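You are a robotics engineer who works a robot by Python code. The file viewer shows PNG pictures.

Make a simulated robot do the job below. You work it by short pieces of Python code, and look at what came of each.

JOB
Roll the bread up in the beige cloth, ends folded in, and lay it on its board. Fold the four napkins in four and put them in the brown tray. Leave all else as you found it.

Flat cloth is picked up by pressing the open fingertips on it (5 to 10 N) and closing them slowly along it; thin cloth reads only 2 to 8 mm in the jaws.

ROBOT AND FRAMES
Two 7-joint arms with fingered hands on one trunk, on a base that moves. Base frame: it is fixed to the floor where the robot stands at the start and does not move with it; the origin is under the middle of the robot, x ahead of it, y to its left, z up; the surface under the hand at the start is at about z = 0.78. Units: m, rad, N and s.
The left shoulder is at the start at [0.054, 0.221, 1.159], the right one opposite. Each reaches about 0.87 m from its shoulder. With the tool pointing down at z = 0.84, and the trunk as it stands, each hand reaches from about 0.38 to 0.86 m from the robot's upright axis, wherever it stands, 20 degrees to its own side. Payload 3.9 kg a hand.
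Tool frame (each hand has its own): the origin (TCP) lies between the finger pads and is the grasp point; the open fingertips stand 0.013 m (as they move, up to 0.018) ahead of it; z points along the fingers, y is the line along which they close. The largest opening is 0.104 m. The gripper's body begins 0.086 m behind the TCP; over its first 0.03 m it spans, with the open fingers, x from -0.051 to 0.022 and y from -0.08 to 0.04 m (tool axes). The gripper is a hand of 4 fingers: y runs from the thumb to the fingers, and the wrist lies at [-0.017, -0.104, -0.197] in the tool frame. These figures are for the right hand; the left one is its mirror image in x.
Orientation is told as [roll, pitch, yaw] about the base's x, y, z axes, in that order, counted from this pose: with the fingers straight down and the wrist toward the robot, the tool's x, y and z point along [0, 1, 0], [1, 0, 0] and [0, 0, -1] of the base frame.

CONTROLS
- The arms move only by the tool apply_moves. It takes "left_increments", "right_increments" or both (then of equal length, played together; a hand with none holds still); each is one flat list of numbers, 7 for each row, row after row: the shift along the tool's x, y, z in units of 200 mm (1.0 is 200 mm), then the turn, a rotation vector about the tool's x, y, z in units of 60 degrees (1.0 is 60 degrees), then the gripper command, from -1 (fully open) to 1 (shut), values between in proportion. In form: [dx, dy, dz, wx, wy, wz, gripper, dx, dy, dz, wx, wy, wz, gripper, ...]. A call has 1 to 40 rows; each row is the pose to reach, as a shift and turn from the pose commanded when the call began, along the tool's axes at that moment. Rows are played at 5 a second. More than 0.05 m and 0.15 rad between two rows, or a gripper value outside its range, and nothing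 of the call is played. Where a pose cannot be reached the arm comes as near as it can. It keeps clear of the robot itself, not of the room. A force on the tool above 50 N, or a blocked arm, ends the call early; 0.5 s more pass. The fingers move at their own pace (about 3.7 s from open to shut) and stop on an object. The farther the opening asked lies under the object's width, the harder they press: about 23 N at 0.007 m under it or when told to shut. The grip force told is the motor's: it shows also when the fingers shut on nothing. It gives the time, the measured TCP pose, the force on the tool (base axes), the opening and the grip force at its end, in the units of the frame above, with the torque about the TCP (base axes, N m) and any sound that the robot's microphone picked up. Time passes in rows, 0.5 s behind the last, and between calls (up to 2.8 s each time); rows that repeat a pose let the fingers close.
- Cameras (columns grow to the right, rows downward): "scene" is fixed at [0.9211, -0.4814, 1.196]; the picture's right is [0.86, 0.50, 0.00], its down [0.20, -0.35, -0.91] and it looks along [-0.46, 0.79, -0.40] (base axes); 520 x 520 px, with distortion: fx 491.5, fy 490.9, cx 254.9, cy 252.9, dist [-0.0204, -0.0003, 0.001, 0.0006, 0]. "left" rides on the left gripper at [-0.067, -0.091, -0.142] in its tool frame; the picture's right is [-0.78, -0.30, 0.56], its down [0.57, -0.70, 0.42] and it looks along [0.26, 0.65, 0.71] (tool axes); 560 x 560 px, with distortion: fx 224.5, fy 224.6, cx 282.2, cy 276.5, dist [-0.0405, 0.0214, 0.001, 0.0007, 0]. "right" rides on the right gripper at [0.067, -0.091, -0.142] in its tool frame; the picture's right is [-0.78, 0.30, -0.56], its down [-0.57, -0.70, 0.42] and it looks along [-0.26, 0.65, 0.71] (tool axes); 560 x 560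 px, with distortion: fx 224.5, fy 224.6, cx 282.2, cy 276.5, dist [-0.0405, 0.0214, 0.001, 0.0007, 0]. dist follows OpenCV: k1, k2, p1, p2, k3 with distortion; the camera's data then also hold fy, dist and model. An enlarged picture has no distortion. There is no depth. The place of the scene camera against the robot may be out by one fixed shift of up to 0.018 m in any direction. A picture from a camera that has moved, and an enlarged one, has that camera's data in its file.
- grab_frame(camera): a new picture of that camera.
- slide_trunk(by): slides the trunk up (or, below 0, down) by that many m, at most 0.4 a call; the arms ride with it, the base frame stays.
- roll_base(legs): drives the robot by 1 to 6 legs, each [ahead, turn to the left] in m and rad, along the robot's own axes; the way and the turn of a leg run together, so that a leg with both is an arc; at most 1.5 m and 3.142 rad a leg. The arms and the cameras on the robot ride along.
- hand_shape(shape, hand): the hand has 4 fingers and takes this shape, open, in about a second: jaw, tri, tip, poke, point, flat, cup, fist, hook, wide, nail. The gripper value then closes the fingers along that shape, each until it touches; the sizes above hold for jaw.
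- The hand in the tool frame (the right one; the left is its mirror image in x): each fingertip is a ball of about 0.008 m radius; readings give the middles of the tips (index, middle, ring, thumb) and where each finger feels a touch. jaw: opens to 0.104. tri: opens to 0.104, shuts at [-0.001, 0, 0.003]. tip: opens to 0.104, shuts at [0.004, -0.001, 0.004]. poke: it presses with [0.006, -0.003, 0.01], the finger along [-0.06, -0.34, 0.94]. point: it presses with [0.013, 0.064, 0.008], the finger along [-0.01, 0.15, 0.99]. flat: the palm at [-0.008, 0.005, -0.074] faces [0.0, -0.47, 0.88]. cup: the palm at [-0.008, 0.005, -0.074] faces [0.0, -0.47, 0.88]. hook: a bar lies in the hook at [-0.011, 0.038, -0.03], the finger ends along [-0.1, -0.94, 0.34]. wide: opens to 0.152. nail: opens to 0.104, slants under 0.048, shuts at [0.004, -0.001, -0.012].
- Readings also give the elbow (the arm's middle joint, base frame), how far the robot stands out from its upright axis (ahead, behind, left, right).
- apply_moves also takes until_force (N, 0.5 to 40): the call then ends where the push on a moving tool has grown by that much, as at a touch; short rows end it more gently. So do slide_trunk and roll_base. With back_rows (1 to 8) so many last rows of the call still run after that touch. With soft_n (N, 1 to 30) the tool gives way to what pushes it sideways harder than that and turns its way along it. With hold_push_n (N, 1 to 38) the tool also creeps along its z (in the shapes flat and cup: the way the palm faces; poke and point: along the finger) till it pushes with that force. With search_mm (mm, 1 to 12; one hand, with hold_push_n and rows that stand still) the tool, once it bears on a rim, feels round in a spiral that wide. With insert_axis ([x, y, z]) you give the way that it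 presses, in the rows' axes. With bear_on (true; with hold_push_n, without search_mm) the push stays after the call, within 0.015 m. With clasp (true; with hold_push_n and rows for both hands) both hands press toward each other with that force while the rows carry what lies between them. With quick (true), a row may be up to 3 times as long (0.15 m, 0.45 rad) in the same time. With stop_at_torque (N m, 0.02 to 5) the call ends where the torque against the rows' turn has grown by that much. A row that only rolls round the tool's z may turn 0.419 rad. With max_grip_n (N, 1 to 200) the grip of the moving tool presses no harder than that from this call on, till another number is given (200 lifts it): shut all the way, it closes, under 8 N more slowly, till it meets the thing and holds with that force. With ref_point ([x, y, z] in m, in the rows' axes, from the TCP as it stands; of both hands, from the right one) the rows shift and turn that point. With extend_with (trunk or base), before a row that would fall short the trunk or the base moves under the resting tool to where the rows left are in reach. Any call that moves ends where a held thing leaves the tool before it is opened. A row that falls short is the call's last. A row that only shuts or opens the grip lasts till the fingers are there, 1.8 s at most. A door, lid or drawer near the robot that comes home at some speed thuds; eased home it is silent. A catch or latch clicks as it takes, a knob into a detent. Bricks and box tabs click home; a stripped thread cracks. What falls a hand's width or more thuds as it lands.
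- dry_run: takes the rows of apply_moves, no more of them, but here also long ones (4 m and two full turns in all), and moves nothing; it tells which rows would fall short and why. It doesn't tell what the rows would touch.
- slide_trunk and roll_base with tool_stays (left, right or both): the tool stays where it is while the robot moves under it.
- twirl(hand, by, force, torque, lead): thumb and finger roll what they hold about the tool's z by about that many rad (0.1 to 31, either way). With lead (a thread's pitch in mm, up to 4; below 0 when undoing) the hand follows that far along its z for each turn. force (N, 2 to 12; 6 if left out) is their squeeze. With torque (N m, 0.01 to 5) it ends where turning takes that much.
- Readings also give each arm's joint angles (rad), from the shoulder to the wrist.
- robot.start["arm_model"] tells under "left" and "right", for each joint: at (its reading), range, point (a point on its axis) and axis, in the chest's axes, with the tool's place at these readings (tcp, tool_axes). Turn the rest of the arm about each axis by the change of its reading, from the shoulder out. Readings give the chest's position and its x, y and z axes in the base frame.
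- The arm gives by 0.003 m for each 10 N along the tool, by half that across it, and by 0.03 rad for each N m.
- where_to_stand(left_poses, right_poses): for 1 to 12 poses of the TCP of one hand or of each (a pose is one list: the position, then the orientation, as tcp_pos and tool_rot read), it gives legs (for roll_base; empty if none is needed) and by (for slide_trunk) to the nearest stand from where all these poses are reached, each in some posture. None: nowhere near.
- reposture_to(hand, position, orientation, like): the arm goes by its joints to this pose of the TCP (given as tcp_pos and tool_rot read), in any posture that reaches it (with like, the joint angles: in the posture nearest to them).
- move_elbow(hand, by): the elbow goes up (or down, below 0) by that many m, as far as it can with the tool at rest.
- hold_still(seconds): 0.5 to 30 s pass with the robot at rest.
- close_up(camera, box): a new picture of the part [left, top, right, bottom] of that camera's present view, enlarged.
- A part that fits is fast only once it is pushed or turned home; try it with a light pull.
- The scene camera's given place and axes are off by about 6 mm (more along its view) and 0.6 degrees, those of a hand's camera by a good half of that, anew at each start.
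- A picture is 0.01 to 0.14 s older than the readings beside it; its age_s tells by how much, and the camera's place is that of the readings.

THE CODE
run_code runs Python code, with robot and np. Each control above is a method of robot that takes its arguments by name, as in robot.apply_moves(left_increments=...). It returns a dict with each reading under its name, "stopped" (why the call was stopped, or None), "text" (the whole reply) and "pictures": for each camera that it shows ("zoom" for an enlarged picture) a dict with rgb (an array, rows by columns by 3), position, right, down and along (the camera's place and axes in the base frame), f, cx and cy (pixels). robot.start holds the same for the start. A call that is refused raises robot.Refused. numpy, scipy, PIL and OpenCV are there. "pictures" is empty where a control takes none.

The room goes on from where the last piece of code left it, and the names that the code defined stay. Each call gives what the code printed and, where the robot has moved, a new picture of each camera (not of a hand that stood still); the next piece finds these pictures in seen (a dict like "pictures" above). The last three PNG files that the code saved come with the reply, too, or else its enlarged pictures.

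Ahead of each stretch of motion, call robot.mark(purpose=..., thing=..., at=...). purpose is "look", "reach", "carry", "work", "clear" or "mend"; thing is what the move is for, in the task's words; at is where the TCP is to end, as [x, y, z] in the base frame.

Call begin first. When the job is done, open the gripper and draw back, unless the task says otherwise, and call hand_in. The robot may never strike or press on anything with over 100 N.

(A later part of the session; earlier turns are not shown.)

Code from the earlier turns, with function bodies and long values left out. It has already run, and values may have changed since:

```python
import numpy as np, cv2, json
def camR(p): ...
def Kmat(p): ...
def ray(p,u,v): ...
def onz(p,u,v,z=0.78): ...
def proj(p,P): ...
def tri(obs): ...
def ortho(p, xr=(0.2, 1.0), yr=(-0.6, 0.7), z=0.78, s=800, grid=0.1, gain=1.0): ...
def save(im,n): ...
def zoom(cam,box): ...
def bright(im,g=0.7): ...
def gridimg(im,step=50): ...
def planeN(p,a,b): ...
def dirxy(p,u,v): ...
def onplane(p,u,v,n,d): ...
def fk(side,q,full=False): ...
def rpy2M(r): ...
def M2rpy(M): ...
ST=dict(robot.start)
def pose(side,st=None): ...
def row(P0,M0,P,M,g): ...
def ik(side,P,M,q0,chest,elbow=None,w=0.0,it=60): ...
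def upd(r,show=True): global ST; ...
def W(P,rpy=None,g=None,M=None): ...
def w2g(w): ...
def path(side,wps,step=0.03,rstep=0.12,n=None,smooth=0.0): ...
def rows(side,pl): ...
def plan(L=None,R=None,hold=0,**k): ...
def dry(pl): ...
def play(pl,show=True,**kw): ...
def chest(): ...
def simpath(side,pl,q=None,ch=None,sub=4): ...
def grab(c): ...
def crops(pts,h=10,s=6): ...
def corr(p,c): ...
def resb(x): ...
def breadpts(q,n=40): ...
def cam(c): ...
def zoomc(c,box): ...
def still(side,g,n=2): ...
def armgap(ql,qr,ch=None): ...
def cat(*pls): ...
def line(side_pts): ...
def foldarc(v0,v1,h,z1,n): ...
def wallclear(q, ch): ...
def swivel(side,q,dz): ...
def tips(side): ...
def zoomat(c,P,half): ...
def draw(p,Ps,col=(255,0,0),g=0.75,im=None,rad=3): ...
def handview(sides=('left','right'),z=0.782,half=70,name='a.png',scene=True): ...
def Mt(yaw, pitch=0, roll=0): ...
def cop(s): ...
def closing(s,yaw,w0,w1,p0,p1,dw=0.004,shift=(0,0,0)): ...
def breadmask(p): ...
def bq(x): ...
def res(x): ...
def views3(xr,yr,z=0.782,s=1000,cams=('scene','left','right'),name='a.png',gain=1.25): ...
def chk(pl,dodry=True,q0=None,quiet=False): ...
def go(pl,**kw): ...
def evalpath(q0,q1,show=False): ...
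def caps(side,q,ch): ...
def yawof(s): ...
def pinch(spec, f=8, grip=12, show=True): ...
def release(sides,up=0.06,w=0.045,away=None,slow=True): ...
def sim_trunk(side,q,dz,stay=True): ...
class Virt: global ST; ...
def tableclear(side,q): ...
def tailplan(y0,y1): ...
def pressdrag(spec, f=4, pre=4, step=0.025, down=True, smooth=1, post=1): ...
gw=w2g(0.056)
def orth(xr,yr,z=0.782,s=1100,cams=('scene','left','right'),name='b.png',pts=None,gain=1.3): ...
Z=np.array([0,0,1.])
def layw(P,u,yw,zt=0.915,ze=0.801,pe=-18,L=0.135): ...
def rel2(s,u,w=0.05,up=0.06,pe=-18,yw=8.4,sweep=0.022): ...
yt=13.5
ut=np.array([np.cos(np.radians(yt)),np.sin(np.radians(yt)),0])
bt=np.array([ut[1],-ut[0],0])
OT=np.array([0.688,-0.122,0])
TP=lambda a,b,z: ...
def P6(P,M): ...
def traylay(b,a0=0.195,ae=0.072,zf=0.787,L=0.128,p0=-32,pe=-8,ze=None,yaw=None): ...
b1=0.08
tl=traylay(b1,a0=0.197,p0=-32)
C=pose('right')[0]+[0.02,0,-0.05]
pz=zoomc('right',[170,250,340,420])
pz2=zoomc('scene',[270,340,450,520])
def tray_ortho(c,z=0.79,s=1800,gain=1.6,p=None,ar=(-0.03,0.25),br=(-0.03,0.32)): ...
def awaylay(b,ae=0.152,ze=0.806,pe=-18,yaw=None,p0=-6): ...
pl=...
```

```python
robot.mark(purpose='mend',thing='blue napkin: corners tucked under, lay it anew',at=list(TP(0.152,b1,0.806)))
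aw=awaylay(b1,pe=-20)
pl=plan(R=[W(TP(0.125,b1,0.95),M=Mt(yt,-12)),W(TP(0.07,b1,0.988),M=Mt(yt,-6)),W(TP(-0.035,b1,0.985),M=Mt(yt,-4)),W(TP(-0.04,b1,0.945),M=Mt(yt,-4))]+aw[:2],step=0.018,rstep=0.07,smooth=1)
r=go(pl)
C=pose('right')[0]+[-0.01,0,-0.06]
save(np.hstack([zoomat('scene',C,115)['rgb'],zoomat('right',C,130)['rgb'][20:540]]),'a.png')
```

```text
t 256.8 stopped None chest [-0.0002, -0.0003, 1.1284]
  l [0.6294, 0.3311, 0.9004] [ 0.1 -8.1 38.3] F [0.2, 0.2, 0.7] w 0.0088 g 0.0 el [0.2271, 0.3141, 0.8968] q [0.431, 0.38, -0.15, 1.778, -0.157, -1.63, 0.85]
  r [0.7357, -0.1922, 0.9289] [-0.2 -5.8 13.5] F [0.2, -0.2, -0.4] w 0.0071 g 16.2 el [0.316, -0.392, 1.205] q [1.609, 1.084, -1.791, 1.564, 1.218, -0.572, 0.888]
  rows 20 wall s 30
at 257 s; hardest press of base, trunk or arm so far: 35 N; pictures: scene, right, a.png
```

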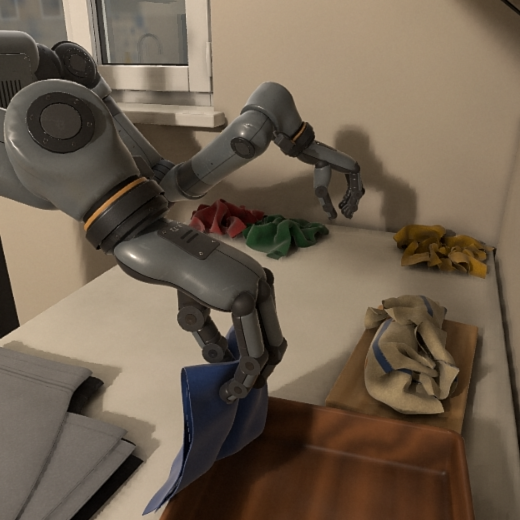

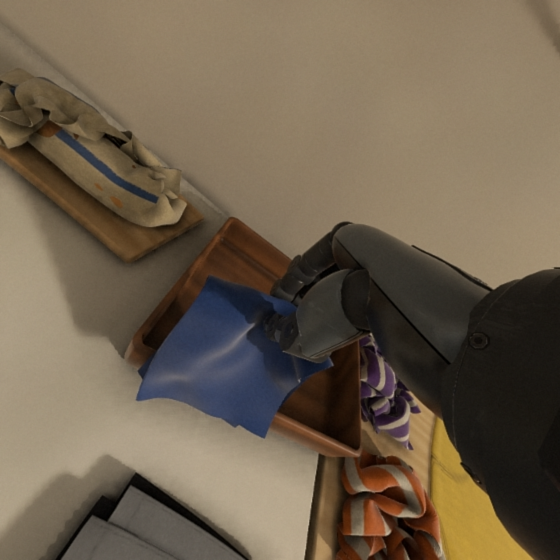

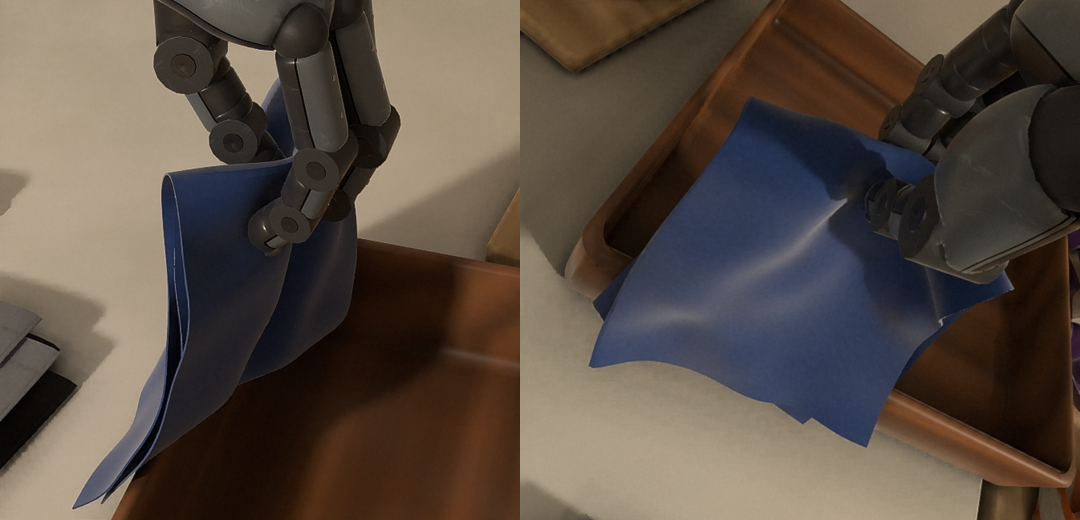

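```python
robot.mark(purpose='carry',thing='blue napkin into the brown tray',at=list(TP(0.152,b1,0.806)))
pl=plan(R=aw[2:],step=0.014,rstep=0.06,smooth=1)
r=go(pl)
C=pose('right')[0]+[-0.05,0,0]
save(np.hstack([zoomc('scene',[200,280,440,520])['rgb'],zoomat('right',C,150)['rgb'][20:540]]),'a.png')
save(np.hstack([tray_ortho('scene',0.79),tray_ortho('right',0.79)]),'b.png')
```

```text
t 260.0 stopped None chest [0.0005, 0.0004, 1.1276]
  l [0.6299, 0.3316, 0.8999] [ 0.1 -8.  38.3] F [0.0, 0.3, 0.3] w 0.0088 g 0.0 el [0.2271, 0.3141, 0.8968] q [0.433, 0.38, -0.15, 1.778, -0.157, -1.632, 0.85]
  r [0.8548, -0.1638, 0.8062] [  0.1 -20.   13.8] F [0.0, -0.3, 0.1] w 0.0071 g 15.7 el [0.3681, -0.2631, 1.0719] q [1.319, 0.471, -1.862, 0.628, 1.14, -0.096, 0.911]
  rows 13 wall s 20
at 260 s; hardest press of base, trunk or arm so far: 35 N; pictures: scene, right, a.png, b.png
```

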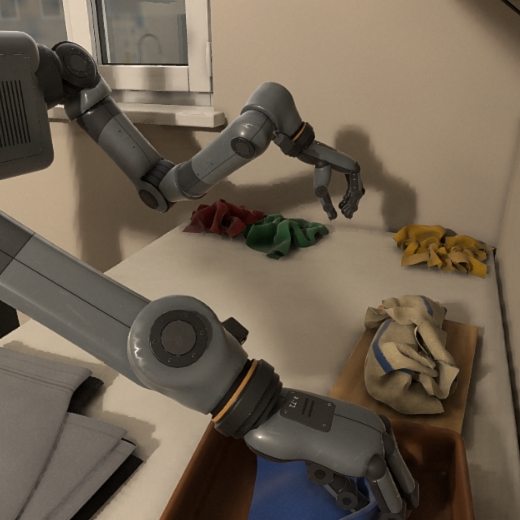

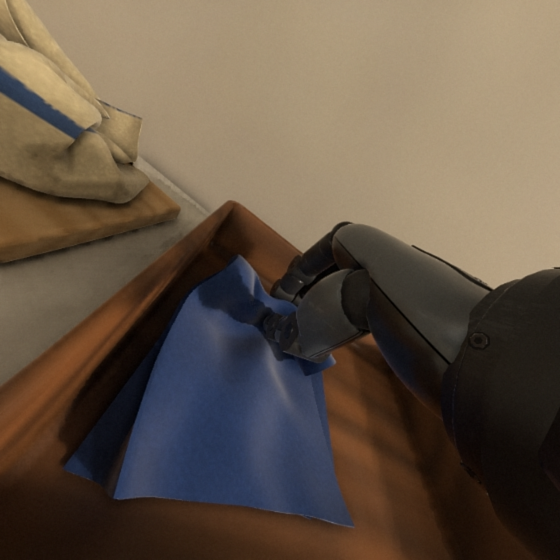

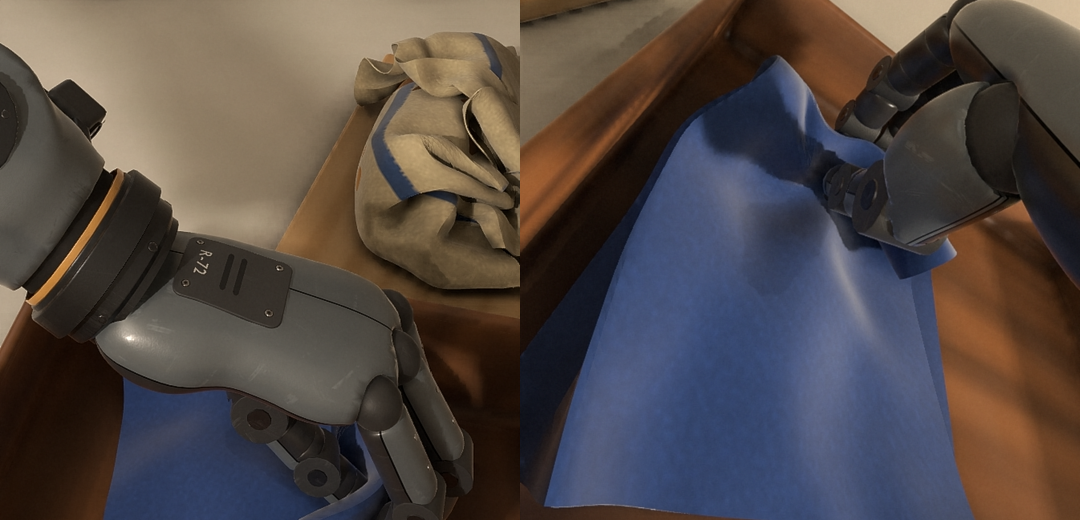

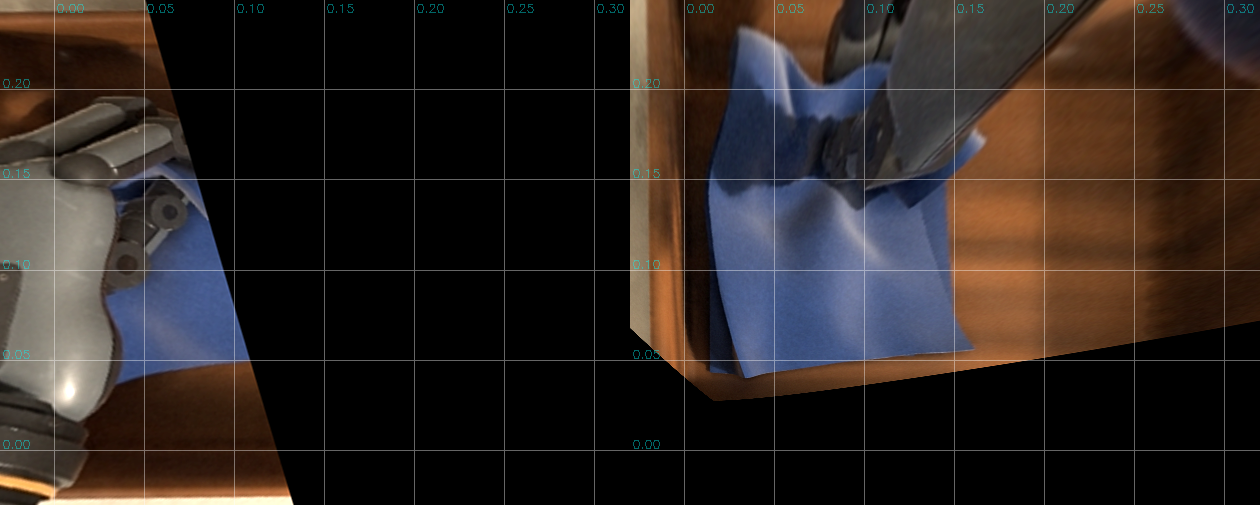

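```python
P,M=pose('right')
pl={'right':[(P+0.003*ut,M,w2g(0.014)),(P+0.007*ut+0.001*Z,M,w2g(0.024)),(P+0.011*ut+0.003*Z,M,w2g(0.034)),(P+0.015*ut+0.006*Z,M,w2g(0.042)),(P+0.018*ut+0.010*Z,M,w2g(0.045)),(P+0.02*ut+0.02*Z,M,w2g(0.045)),(P+0.016*ut+0.04*Z,M,w2g(0.045)),(P+0.005*ut+0.065*Z,M,w2g(0.045)),(P-0.015*ut+0.09*Z,Mt(yt,-16),w2g(0.045)),(P-0.04*ut+0.11*Z,Mt(yt,-12),w2g(0.045))]}
chk(pl)
robot.mark(purpose='clear',thing='blue napkin in the tray',at=list(pl['right'][-1][0]))
r=go(pl)
save(np.hstack([zoomc('scene',[250,320,450,520])['rgb'],zoomat('right',TP(0.11,0.08,0.79),90)['rgb'][20:540]]),'a.png')
save(np.hstack([tray_ortho('scene',0.79),tray_ortho('right',0.79)]),'b.png')
```

```text
right err 0.0079 margin [1.51 0.72 0.62 0.33 1.22 1.5  2.17] elbow [ 0.354 -0.34   1.151] q [ 1.46  0.82 -1.62  1.15  1.22 -0.51  0.72] 
  gap (0.312, 8, 8) row 10 of 10
  dry: right hand would fall short: row 3, 4, 5, 6 (row 3: the arm is stretched; short by 0.003 m and 0.0 rad; another posture of the arm reaches the last pose; with extend_with the robot looks for a place from which the rows are in reach)
right fingertips at the last pose, as now bent (base frame): [[0.824, -0.163, 0.914], [0.828, -0.182, 0.914], [0.828, -0.201, 0.916], [0.811, -0.174, 0.913]]
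  right err 0.0079 margin [1.51 0.72 0.62 0.33 1.22 1.5  2.17] elbow [ 0.354 -0.34   1.151] q [ 1.46  0.82 -1.62  1.15  1.22 -0.51  0.72] 
  gap (0.312, 8, 8) row 10 of 10
  dry: right hand would fall short: row 3, 4, 5, 6 (row 3: the arm is stretched; short by 0.003 m and 0.0 rad; another posture of the arm reaches the last pose; with extend_with the robot looks for a place from which the rows are in reach)
right fingertips at the last pose, as now bent (base frame): [[0.824, -0.163, 0.914], [0.828, -0.182, 0.914], [0.828, -0.201, 0.916], [0.811, -0.174, 0.913]]
Traceback (most recent call last):
  File "code136", line 5, in <module>
    r=go(pl)
  File "code50", line 21, in go
    if not Q['ok']: raise RuntimeError('check failed; not moved')
                    ^^^^^^^^^^^^^^^^^^^^^^^^^^^^^^^^^^^^^^^^^^^^^
RuntimeError: check failed; not moved
at 260 s; hardest press of base, trunk or arm so far: 35 N; pictures: scene
```

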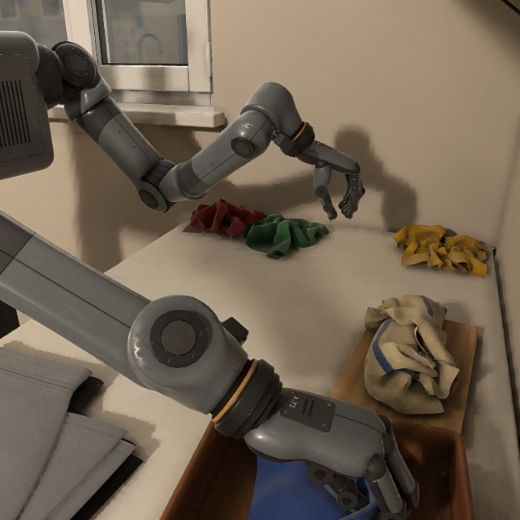

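```python
M22=Mt(yt,-22)
pl={'right':[(P+0.002*ut,M,w2g(0.014)),(P+0.004*ut+0.002*Z,Mt(yt,-21),w2g(0.024)),(P+0.006*ut+0.005*Z,M22,w2g(0.034)),(P+0.008*ut+0.009*Z,M22,w2g(0.042)),(P+0.011*ut+0.016*Z,M22,w2g(0.045)),(P+0.014*ut+0.026*Z,M22,w2g(0.045)),(P+0.014*ut+0.044*Z,M22,w2g(0.045)),(P+0.005*ut+0.065*Z,M,w2g(0.045)),(P-0.015*ut+0.09*Z,Mt(yt,-16),w2g(0.045)),(P-0.04*ut+0.11*Z,Mt(yt,-12),w2g(0.045))]}
r=go(pl)
save(np.hstack([zoomc('scene',[250,320,450,520])['rgb'],zoomat('right',TP(0.11,0.08,0.79),90)['rgb'][20:540]]),'a.png')
save(np.hstack([tray_ortho('scene',0.79),tray_ortho('right',0.79)]),'b.png')
```

```text
t 262.8 stopped None chest [0.0006, -0.0001, 1.1286]
  l [0.6302, 0.3311, 0.8998] [ 0.1 -8.  38.3] F [0.2, 0.1, 0.2] w 0.0088 g 0.0 el [0.2261, 0.3139, 0.897] q [0.431, 0.38, -0.15, 1.778, -0.157, -1.63, 0.852]
  r [0.8159, -0.1743, 0.9143] [  0.2 -12.2  13.1] F [0.3, 0.0, -0.1] w 0.0416 g 0.0 el [0.3571, -0.3252, 1.188] q [1.628, 0.801, -1.939, 1.166, 1.339, -0.354, 0.859]
  rows 10 wall s 11
at 263 s; hardest press of base, trunk or arm so far: 35 N; pictures: scene, right, a.png, b.png
```

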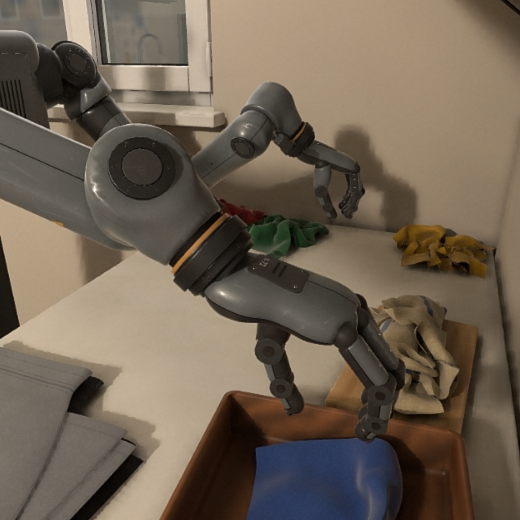

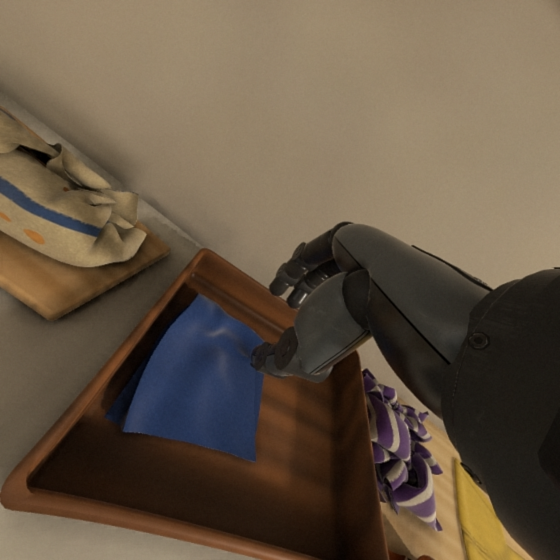

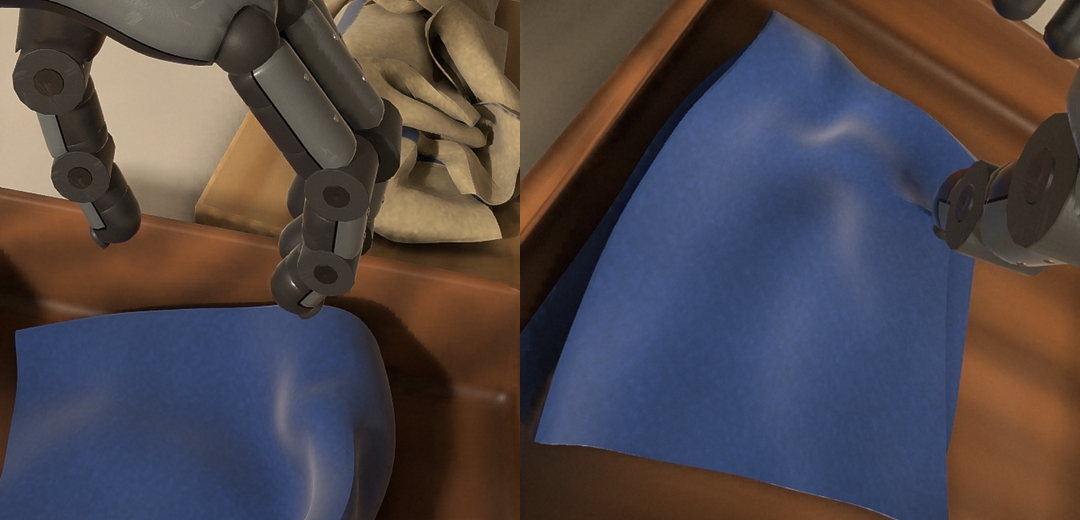

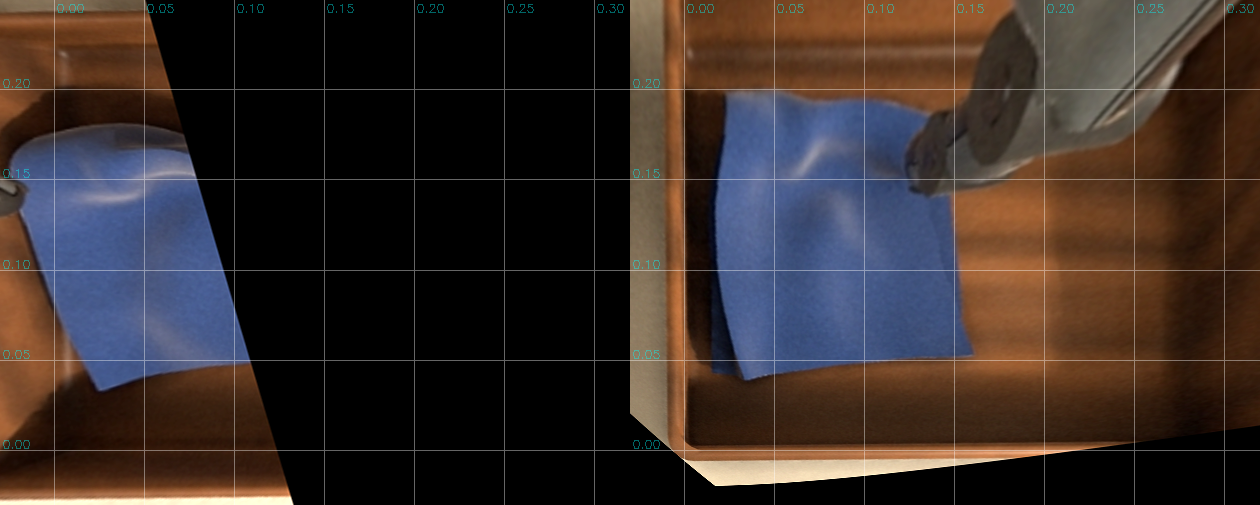

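```python
pl_=zoomat('left',[0.78,0.48,0.79],45); ps_=zoomat('scene',[0.80,0.50,0.80],55)
pg=zoomat('left',[0.47,0.42,0.80],100); pgs=zoomat('scene',[0.43,0.42,0.80],60)
f=lambda p:np.clip(p['rgb']*1.4,0,255).astype(np.uint8)
save(np.hstack([f(pl_)[20:540],f(ps_)]),'a.png'); save(np.hstack([f(pg)[20:540],f(pgs)]),'b.png')
save(np.hstack([ortho(pl_,xr=(0.65,0.95),yr=(0.35,0.65),z=0.783,s=1600,grid=0.05,gain=1.4),ortho(ps_,xr=(0.65,0.95),yr=(0.35,0.65),z=0.783,s=1600,grid=0.05,gain=1.4),ortho(pg,xr=(0.3,0.6),yr=(0.28,0.58),z=0.783,s=1600,grid=0.05,gain=1.6)]),'c.png')
```

```text
at 263 s; hardest press of base, trunk or arm so far: 35 N; pictures: a.png, b.png, c.png
```

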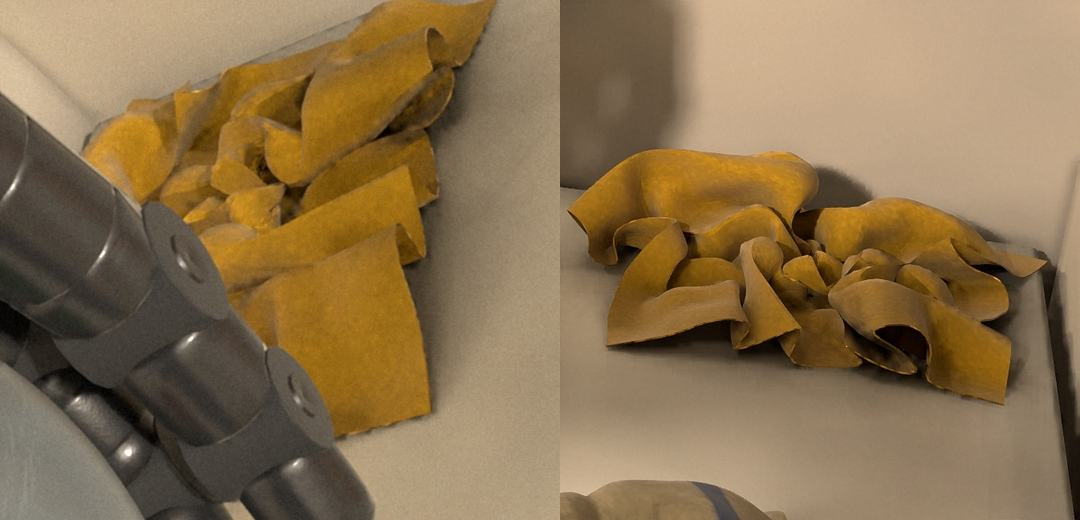

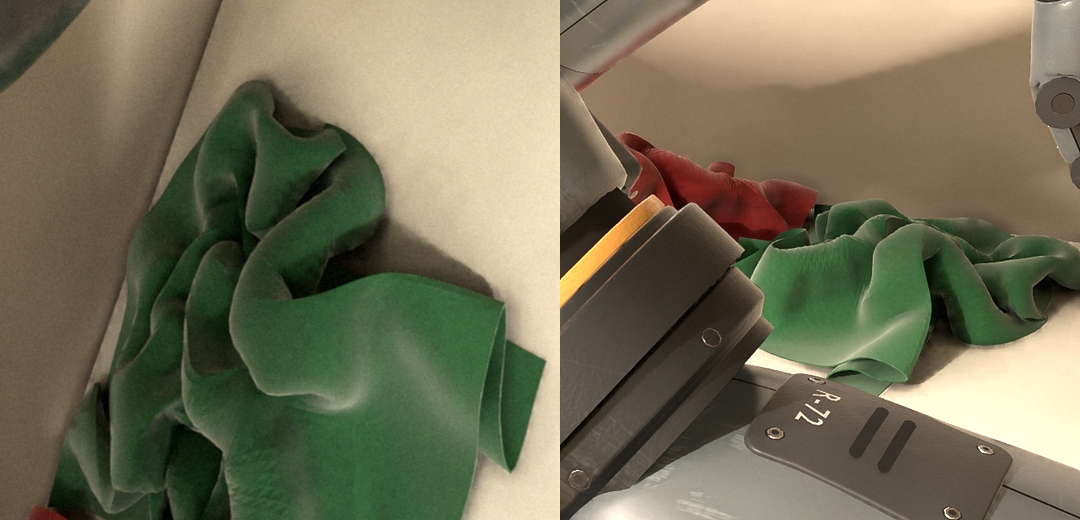

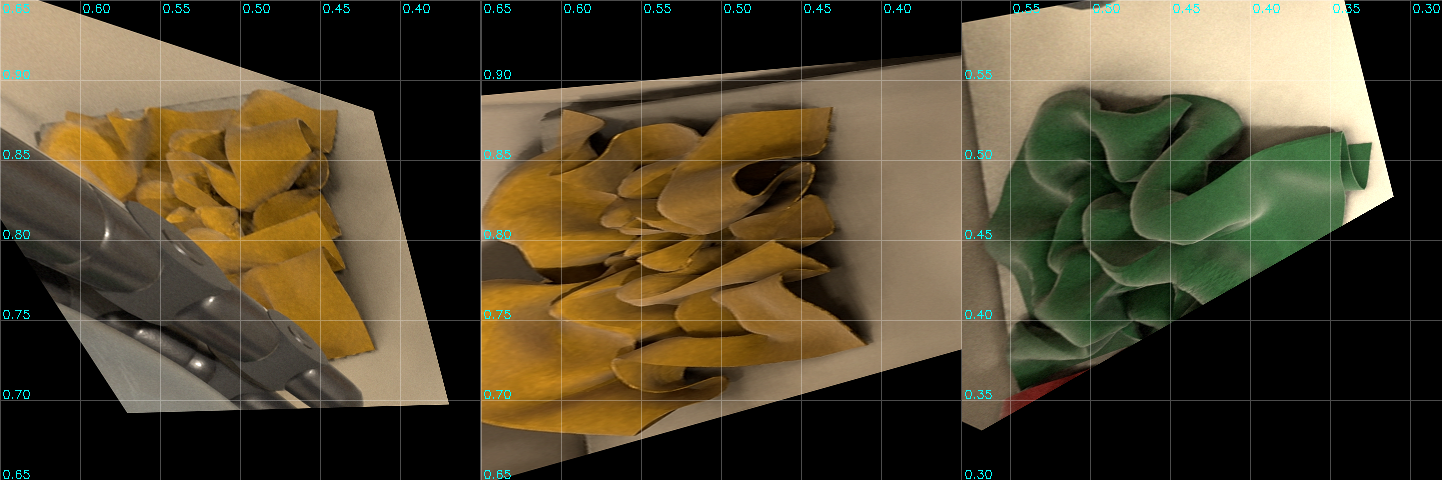

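```python
ql0,qr0=ST['left_joint angles'],ST['right_joint angles']
for dz in(0,0.06,0.1,0.13):
    ql=sim_trunk('left',ql0,dz)
    with Virt(dz,ql,qr0):
        pl=plan(L=[W([0.72,0.42,0.86],M=Mt(28,-3)),W([0.745,0.445,0.82],M=Mt(25,-1.4)),W([0.745,0.445,0.794]),W([0.62,0.27,0.794],M=Mt(18,-1.4)),W([0.50,0.02,0.794],M=Mt(5,-1.4))])
        o=simpath('left',pl['left'],sub=2); qs=[x[0] for x in o]
        print(dz,'err %.4f'%max(x[1] for x in o),'q4min %.2f'%min(q[3] for q in qs),'table',min(tableclear('left',q) for q in qs),'sill',np.min([wallclear(q,chest()) for q in qs],0),'q',qs[-1].round(2),o[-1][2][3].round(3))
        with Virt(0,qs[-1],qr0):
            pl=plan(L=[W([0.476,0.268,0.80],M=Mt(10,-1.4)),W([0.345,0.243,0.794],M=Mt(14,-1.4)),W([0.47,0.24,0.80],M=Mt(8,-1.4)),W([0.55,0.22,0.95],M=Mt(8,-3)),W([0.40,0.20,0.80],M=Mt(8,-18))])
            o=simpath('left',pl['left'],sub=2); qs=[x[0] for x in o]
            print('    two-hand: err %.4f'%max(x[1] for x in o),'q4max %.2f'%max(q[3] for q in qs),'q6 %.2f'%min(q[5] for q in qs),'q1 %.2f'%min(q[0] for q in qs),'table',min(tableclear('left',q) for q in qs),'sill',np.min([wallclear(q,chest()) for q in qs],0))
```

```text
0 err 0.0000 q4min 0.89 table 0.008 sill [0.091 0.069] q [ 0.17  0.08 -0.74  1.94 -0.34 -1.56  0.83] [0.143 0.223 0.846]
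    two-hand: err 0.0631 q4max 2.49 q6 -1.83 q1 -0.63 table 0.014 sill [0.099 0.086]
0.06 err 0.0000 q4min 0.71 table 0.06 sill [0.091 0.063] q [ 0.09  0.07 -0.74  1.82 -0.4  -1.38  0.86] [0.118 0.222 0.902]
    two-hand: err 0.0000 q4max 2.42 q6 -1.65 q1 -0.66 table 0.065 sill [0.091 0.049]
0.1 err 0.0000 q4min 0.47 table 0.06 sill [0.091 0.066] q [ 0.05  0.06 -0.74  1.72 -0.44 -1.27  0.89] [0.106 0.218 0.94 ]
    two-hand: err 0.0000 q4max 2.29 q6 -1.53 q1 -0.66 table 0.087 sill [0.09  0.038]
0.13 err 0.0105 q4min 0.36 table 0.06 sill [0.065 0.012] q [ 0.29  0.37 -1.03  1.7  -0.2  -1.28  1.28] [0.175 0.299 0.997]
    two-hand: err 0.0000 q4max 2.22 q6 -1.32 q1 -0.42 table 0.08 sill [-0.024 -0.046]
at 263 s; hardest press of base, trunk or arm so far: 35 N; pictures: none, as the robot has not moved
```

```python
robot.mark(purpose='reach',thing='yellow napkin, free corner',at=[0.745,0.445,0.815])
r=robot.slide_trunk(by=0.065); upd(r)
pl=plan(L=[W([0.71,0.41,0.88],M=Mt(29,-3)),W([0.743,0.443,0.825],M=Mt(25,-1.4))],R=[W([0.68,-0.18,1.0],M=Mt(15,-12),g=0.4),W([0.53,-0.19,1.02],M=Mt(22,-10),g=0.8)],smooth=1)
chk(pl)
r=go(pl)
handview(('left',))
```

```text
t 264.1 stopped None chest [0.0005, 0.0, 1.1934]
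  l [0.6296, 0.3311, 0.9642] [ 0.1 -8.  38.3] F [-0.1, 0.3, 0.2] w 0.0088 g 0.0 el [0.2261, 0.3149, 0.962] q [0.429, 0.382, -0.152, 1.78, -0.155, -1.63, 0.853]
  r [0.8161, -0.1735, 0.9789] [  0.1 -12.2  13.1] F [0.2, -0.3, 0.0] w 0.0416 g 0.1 el [0.3581, -0.3221, 1.255] q [1.642, 0.792, -1.967, 1.161, 1.354, -0.342, 0.862]
  left err 0.0000 margin [1.59 0.8  2.42 0.77 2.63 0.44 2.17] elbow [0.299 0.326 1.033] q [ 0.75  0.49 -0.15  0.81  0.24 -0.94  0.5 ] wall,sill [0.092 0.065]
  right err 0.0000 margin [1.23 0.85 0.57 0.1  1.73 1.44 1.68] elbow [ 0.163 -0.485  1.3  ] q [ 1.74  1.71 -2.    2.42  0.72 -0.56  1.18] 
  gap (0.318, 9, 8) row 1 of 10
  dry: every row is in reach
t 266.7 stopped None chest [0.0005, 0.0, 1.193]
  l [0.7438, 0.4427, 0.826] [ 0.1 -1.4 24.7] F [0.1, -0.2, 0.5] w 0.0088 g 0.1 el [0.3, 0.325, 1.0328] q [0.749, 0.489, -0.134, 0.806, 0.232, -0.946, 0.489]
  r [0.5299, -0.1906, 1.0215] [-0.1 -9.8 22. ] F [0.5, -0.1, 0.1] w 0.0121 g 0.1 el [0.1621, -0.486, 1.2971] q [1.696, 1.717, -1.937, 2.423, 0.752, -0.579, 1.15]
  rows 10 wall s 3
at 267 s; hardest press of base, trunk or arm so far: 35 N; pictures: scene, right, left, a.png
```

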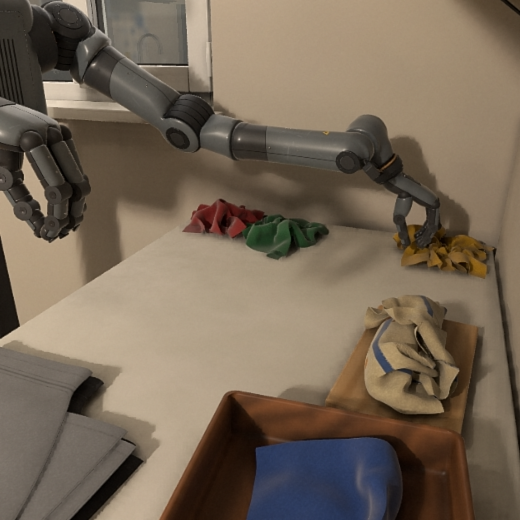

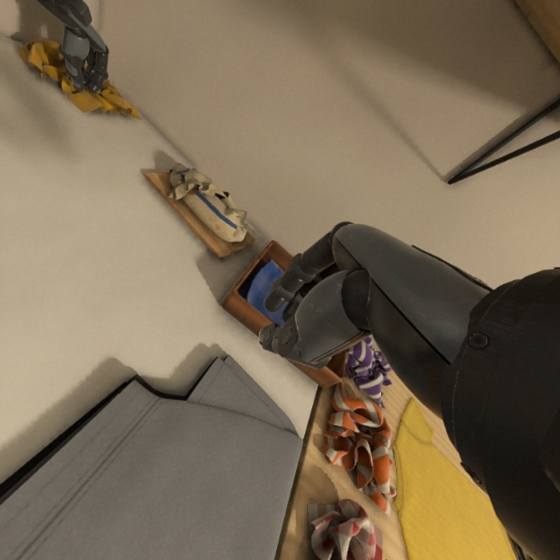

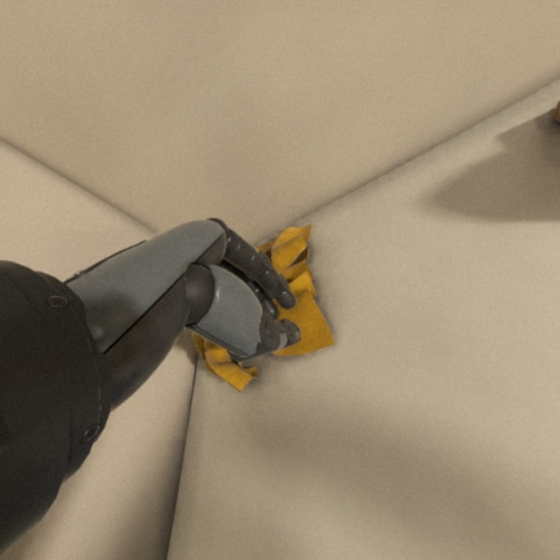

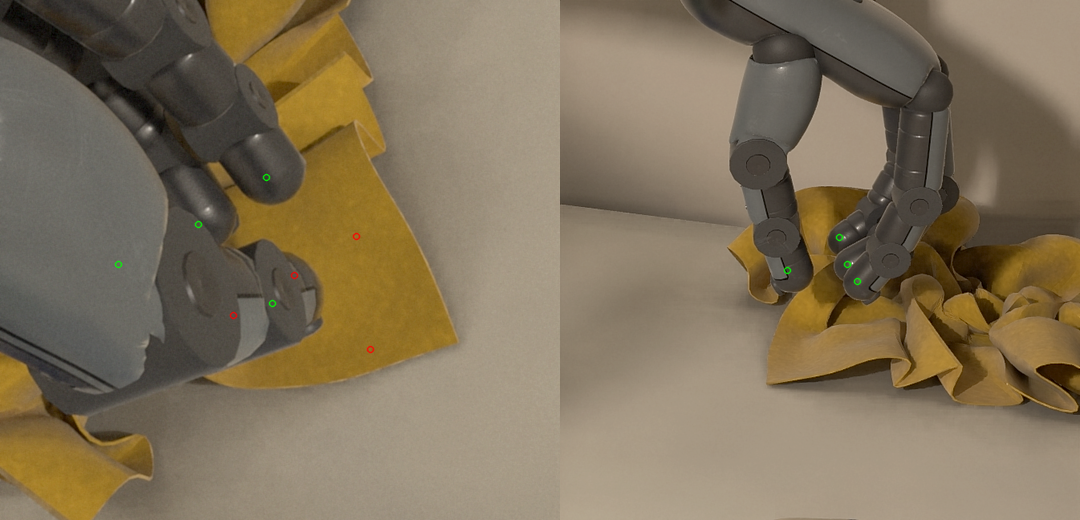

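```python
robot.mark(purpose='carry',thing='yellow napkin to the clear part of the table',at=[0.50,0.02,0.793])
r=pressdrag({'left':((0.746,0.441),[((0.665,0.34),20),((0.585,0.20),13)])},post=0)
views3((0.3,0.95),(-0.1,0.62),s=800,name='b.png')
```

```text
t 271.3 stopped None chest [-0.0005, -0.0005, 1.193]
  l [0.587, 0.1996, 0.7933] [-0.2 -1.8 13.3] F [0.4, 1.2, 5.9] w 0.01 g 0.1 el [0.1451, 0.27, 0.916] q [0.155, 0.208, -0.344, 1.728, -0.157, -1.251, 0.677]
  r [0.529, -0.191, 1.022] [-0.1 -9.8 22. ] F [0.3, -0.1, -0.3] w 0.0118 g 0.0 el [0.1621, -0.486, 1.2971] q [1.698, 1.717, -1.937, 2.421, 0.754, -0.579, 1.15]
  rows 16 wall s 19
at 271 s; hardest press of base, trunk or arm so far: 35 N; pictures: scene, left, b.png
```

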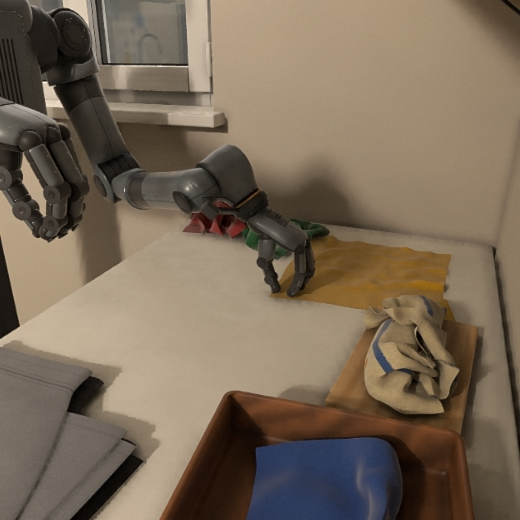

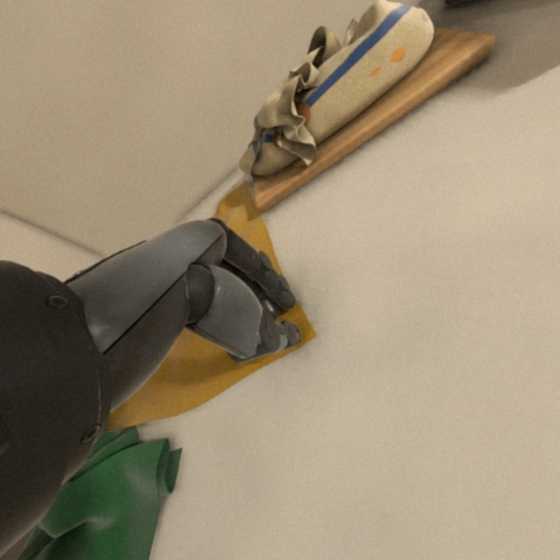

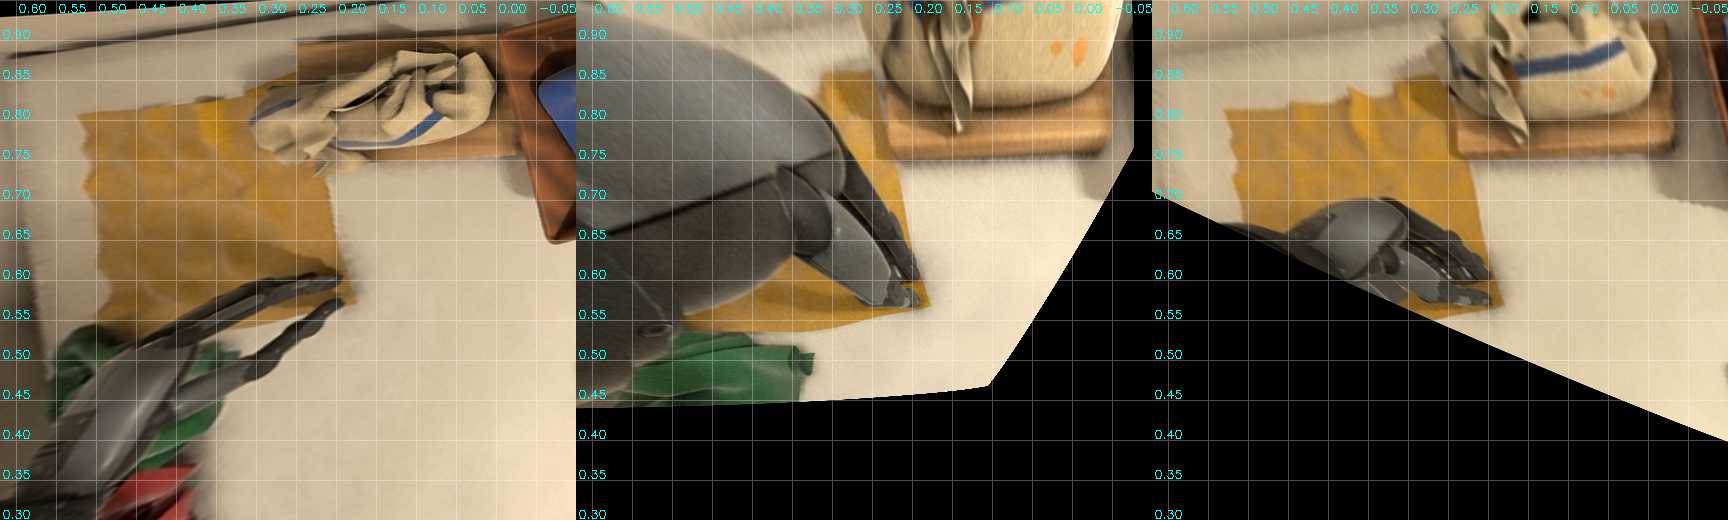

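```python
r=pressdrag({'left':(None,[((0.525,0.125),11),((0.455,-0.01),8)])},down=False,pre=1,step=0.02)
views3((0.3,0.95),(-0.1,0.62),s=800,name='b.png')
```

```text
t 274.8 stopped None chest [0.0, -0.0, 1.193]
  l [0.455, -0.0102, 0.7942] [-0.3 -1.3  8.2] F [1.0, 0.9, 3.4] w 0.0097 g 0.1 el [0.0761, 0.19, 0.904] q [-0.052, -0.04, -0.82, 1.822, -0.592, -1.4, 0.915]
  r [0.5294, -0.1906, 1.0218] [-0.1 -9.8 22. ] F [0.2, -0.2, 0.1] w 0.0118 g 0.0 el [0.1621, -0.486, 1.2971] q [1.698, 1.717, -1.937, 2.421, 0.754, -0.579, 1.15]
  rows 15 wall s 19
at 275 s; hardest press of base, trunk or arm so far: 35 N; pictures: scene, left, b.png
```

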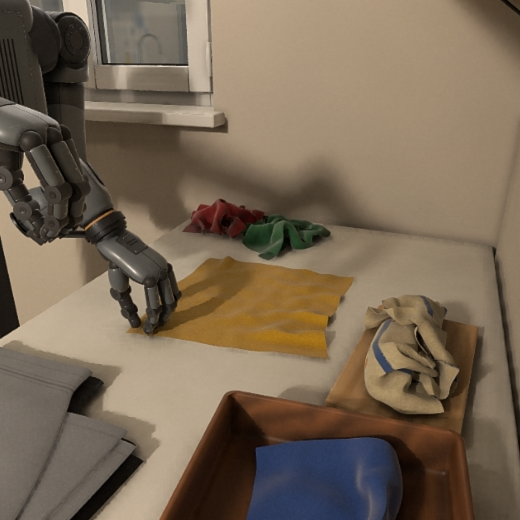

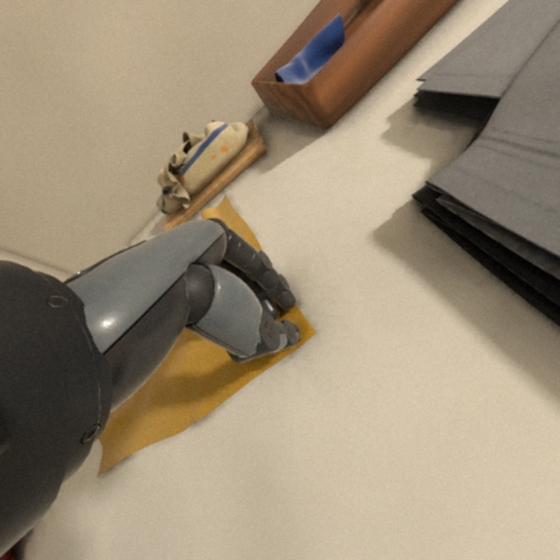

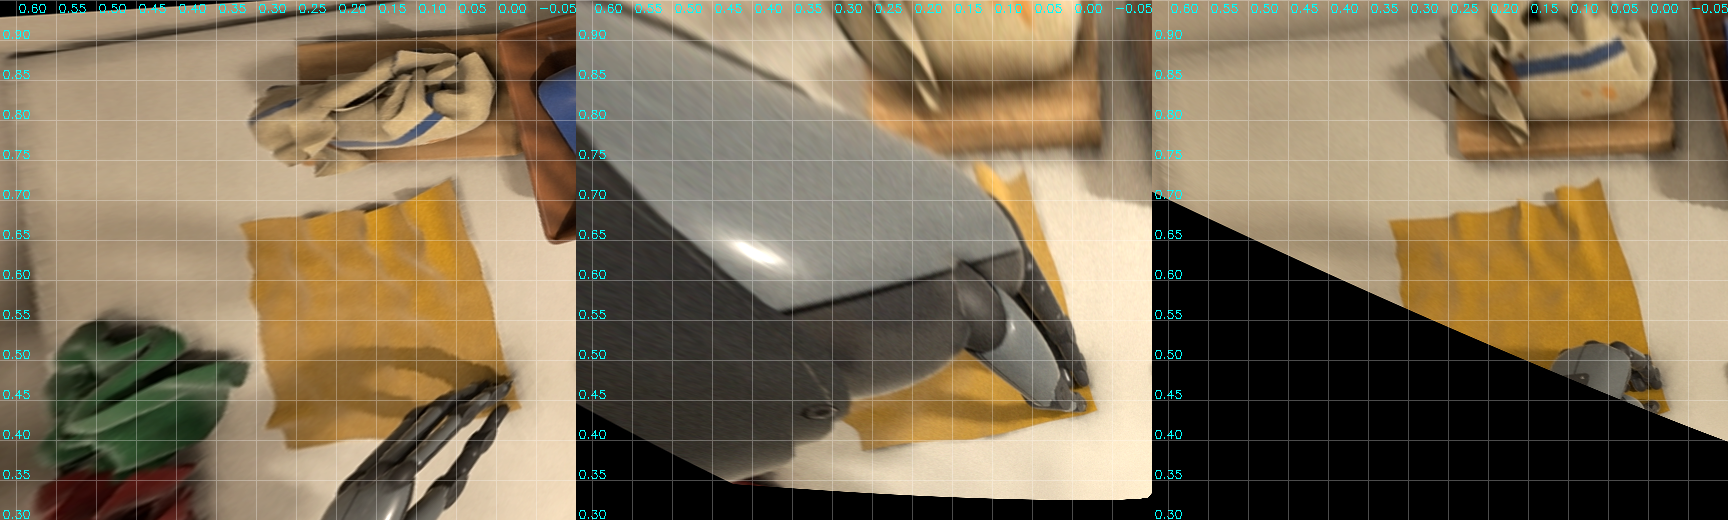

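```python
PL,ML=pose('left'); PR,MR=pose('right')
aL=np.array([0.536,0.252]); aR=np.array([0.572,0.053]); ywL,ywR=11.5,14; yw=11
robot.mark(purpose='reach',thing='yellow napkin, middle line',at=[*aL,0.803])
pl=plan(L=[W(PL+[0,0,0.03]),W([0.50,0.14,0.85],M=Mt(10,-1),g=0.3),W([*aL,0.83],M=Mt(ywL,-0.6),g=gw),W([*aL,0.803])],R=[W([0.55,-0.09,0.95],M=Mt(18,-5),g=0.3),W([*aR,0.835],M=Mt(ywR,-0.6),g=gw),W([*aR,0.803])],step=0.03,smooth=1)
Q=chk(pl); print(min(tableclear('left',q) for q in Q['left']))
r=go(pl)
orth((0.3,0.8),(-0.1,0.4))
```

```text
left err 0.0000 margin [1.11 0.35 1.76 0.44 2.28 0.53 2.14] elbow [0.094 0.277 0.908] q [-0.02  0.21 -0.22  1.94 -0.09 -1.28  0.48] wall,sill [0.157 0.117]
  right err 0.0000 margin [1.3  0.95 0.64 0.12 2.19 1.1  1.25] elbow [ 0.371 -0.28   1.166] q [ 1.39  0.56 -1.88  1.67  0.55 -0.88  1.75] 
  gap (0.025, 8, 8) row 9 of 12
  dry: every row is in reach
0.072
t 277.6 stopped None chest [0.0003, -0.0001, 1.1946]
  l [0.5359, 0.2523, 0.8015] [ 0.3 -0.4 11.3] F [0.2, 0.2, 0.4] w 0.0544 g 0.0 el [0.0999, 0.3371, 0.9288] q [0.005, 0.44, -0.342, 1.953, 0.017, -1.269, 0.686]
  r [0.5714, 0.0536, 0.8026] [-0.1 -0.7 14.4] F [0.1, -0.4, -0.2] w 0.0542 g 0.1 el [0.371, -0.2779, 1.1679] q [1.396, 0.552, -1.888, 1.67, 0.545, -0.878, 1.754]
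  rows 12 wall s 5
at 278 s; hardest press of base, trunk or arm so far: 35 N; pictures: scene, right, left, b.png
```

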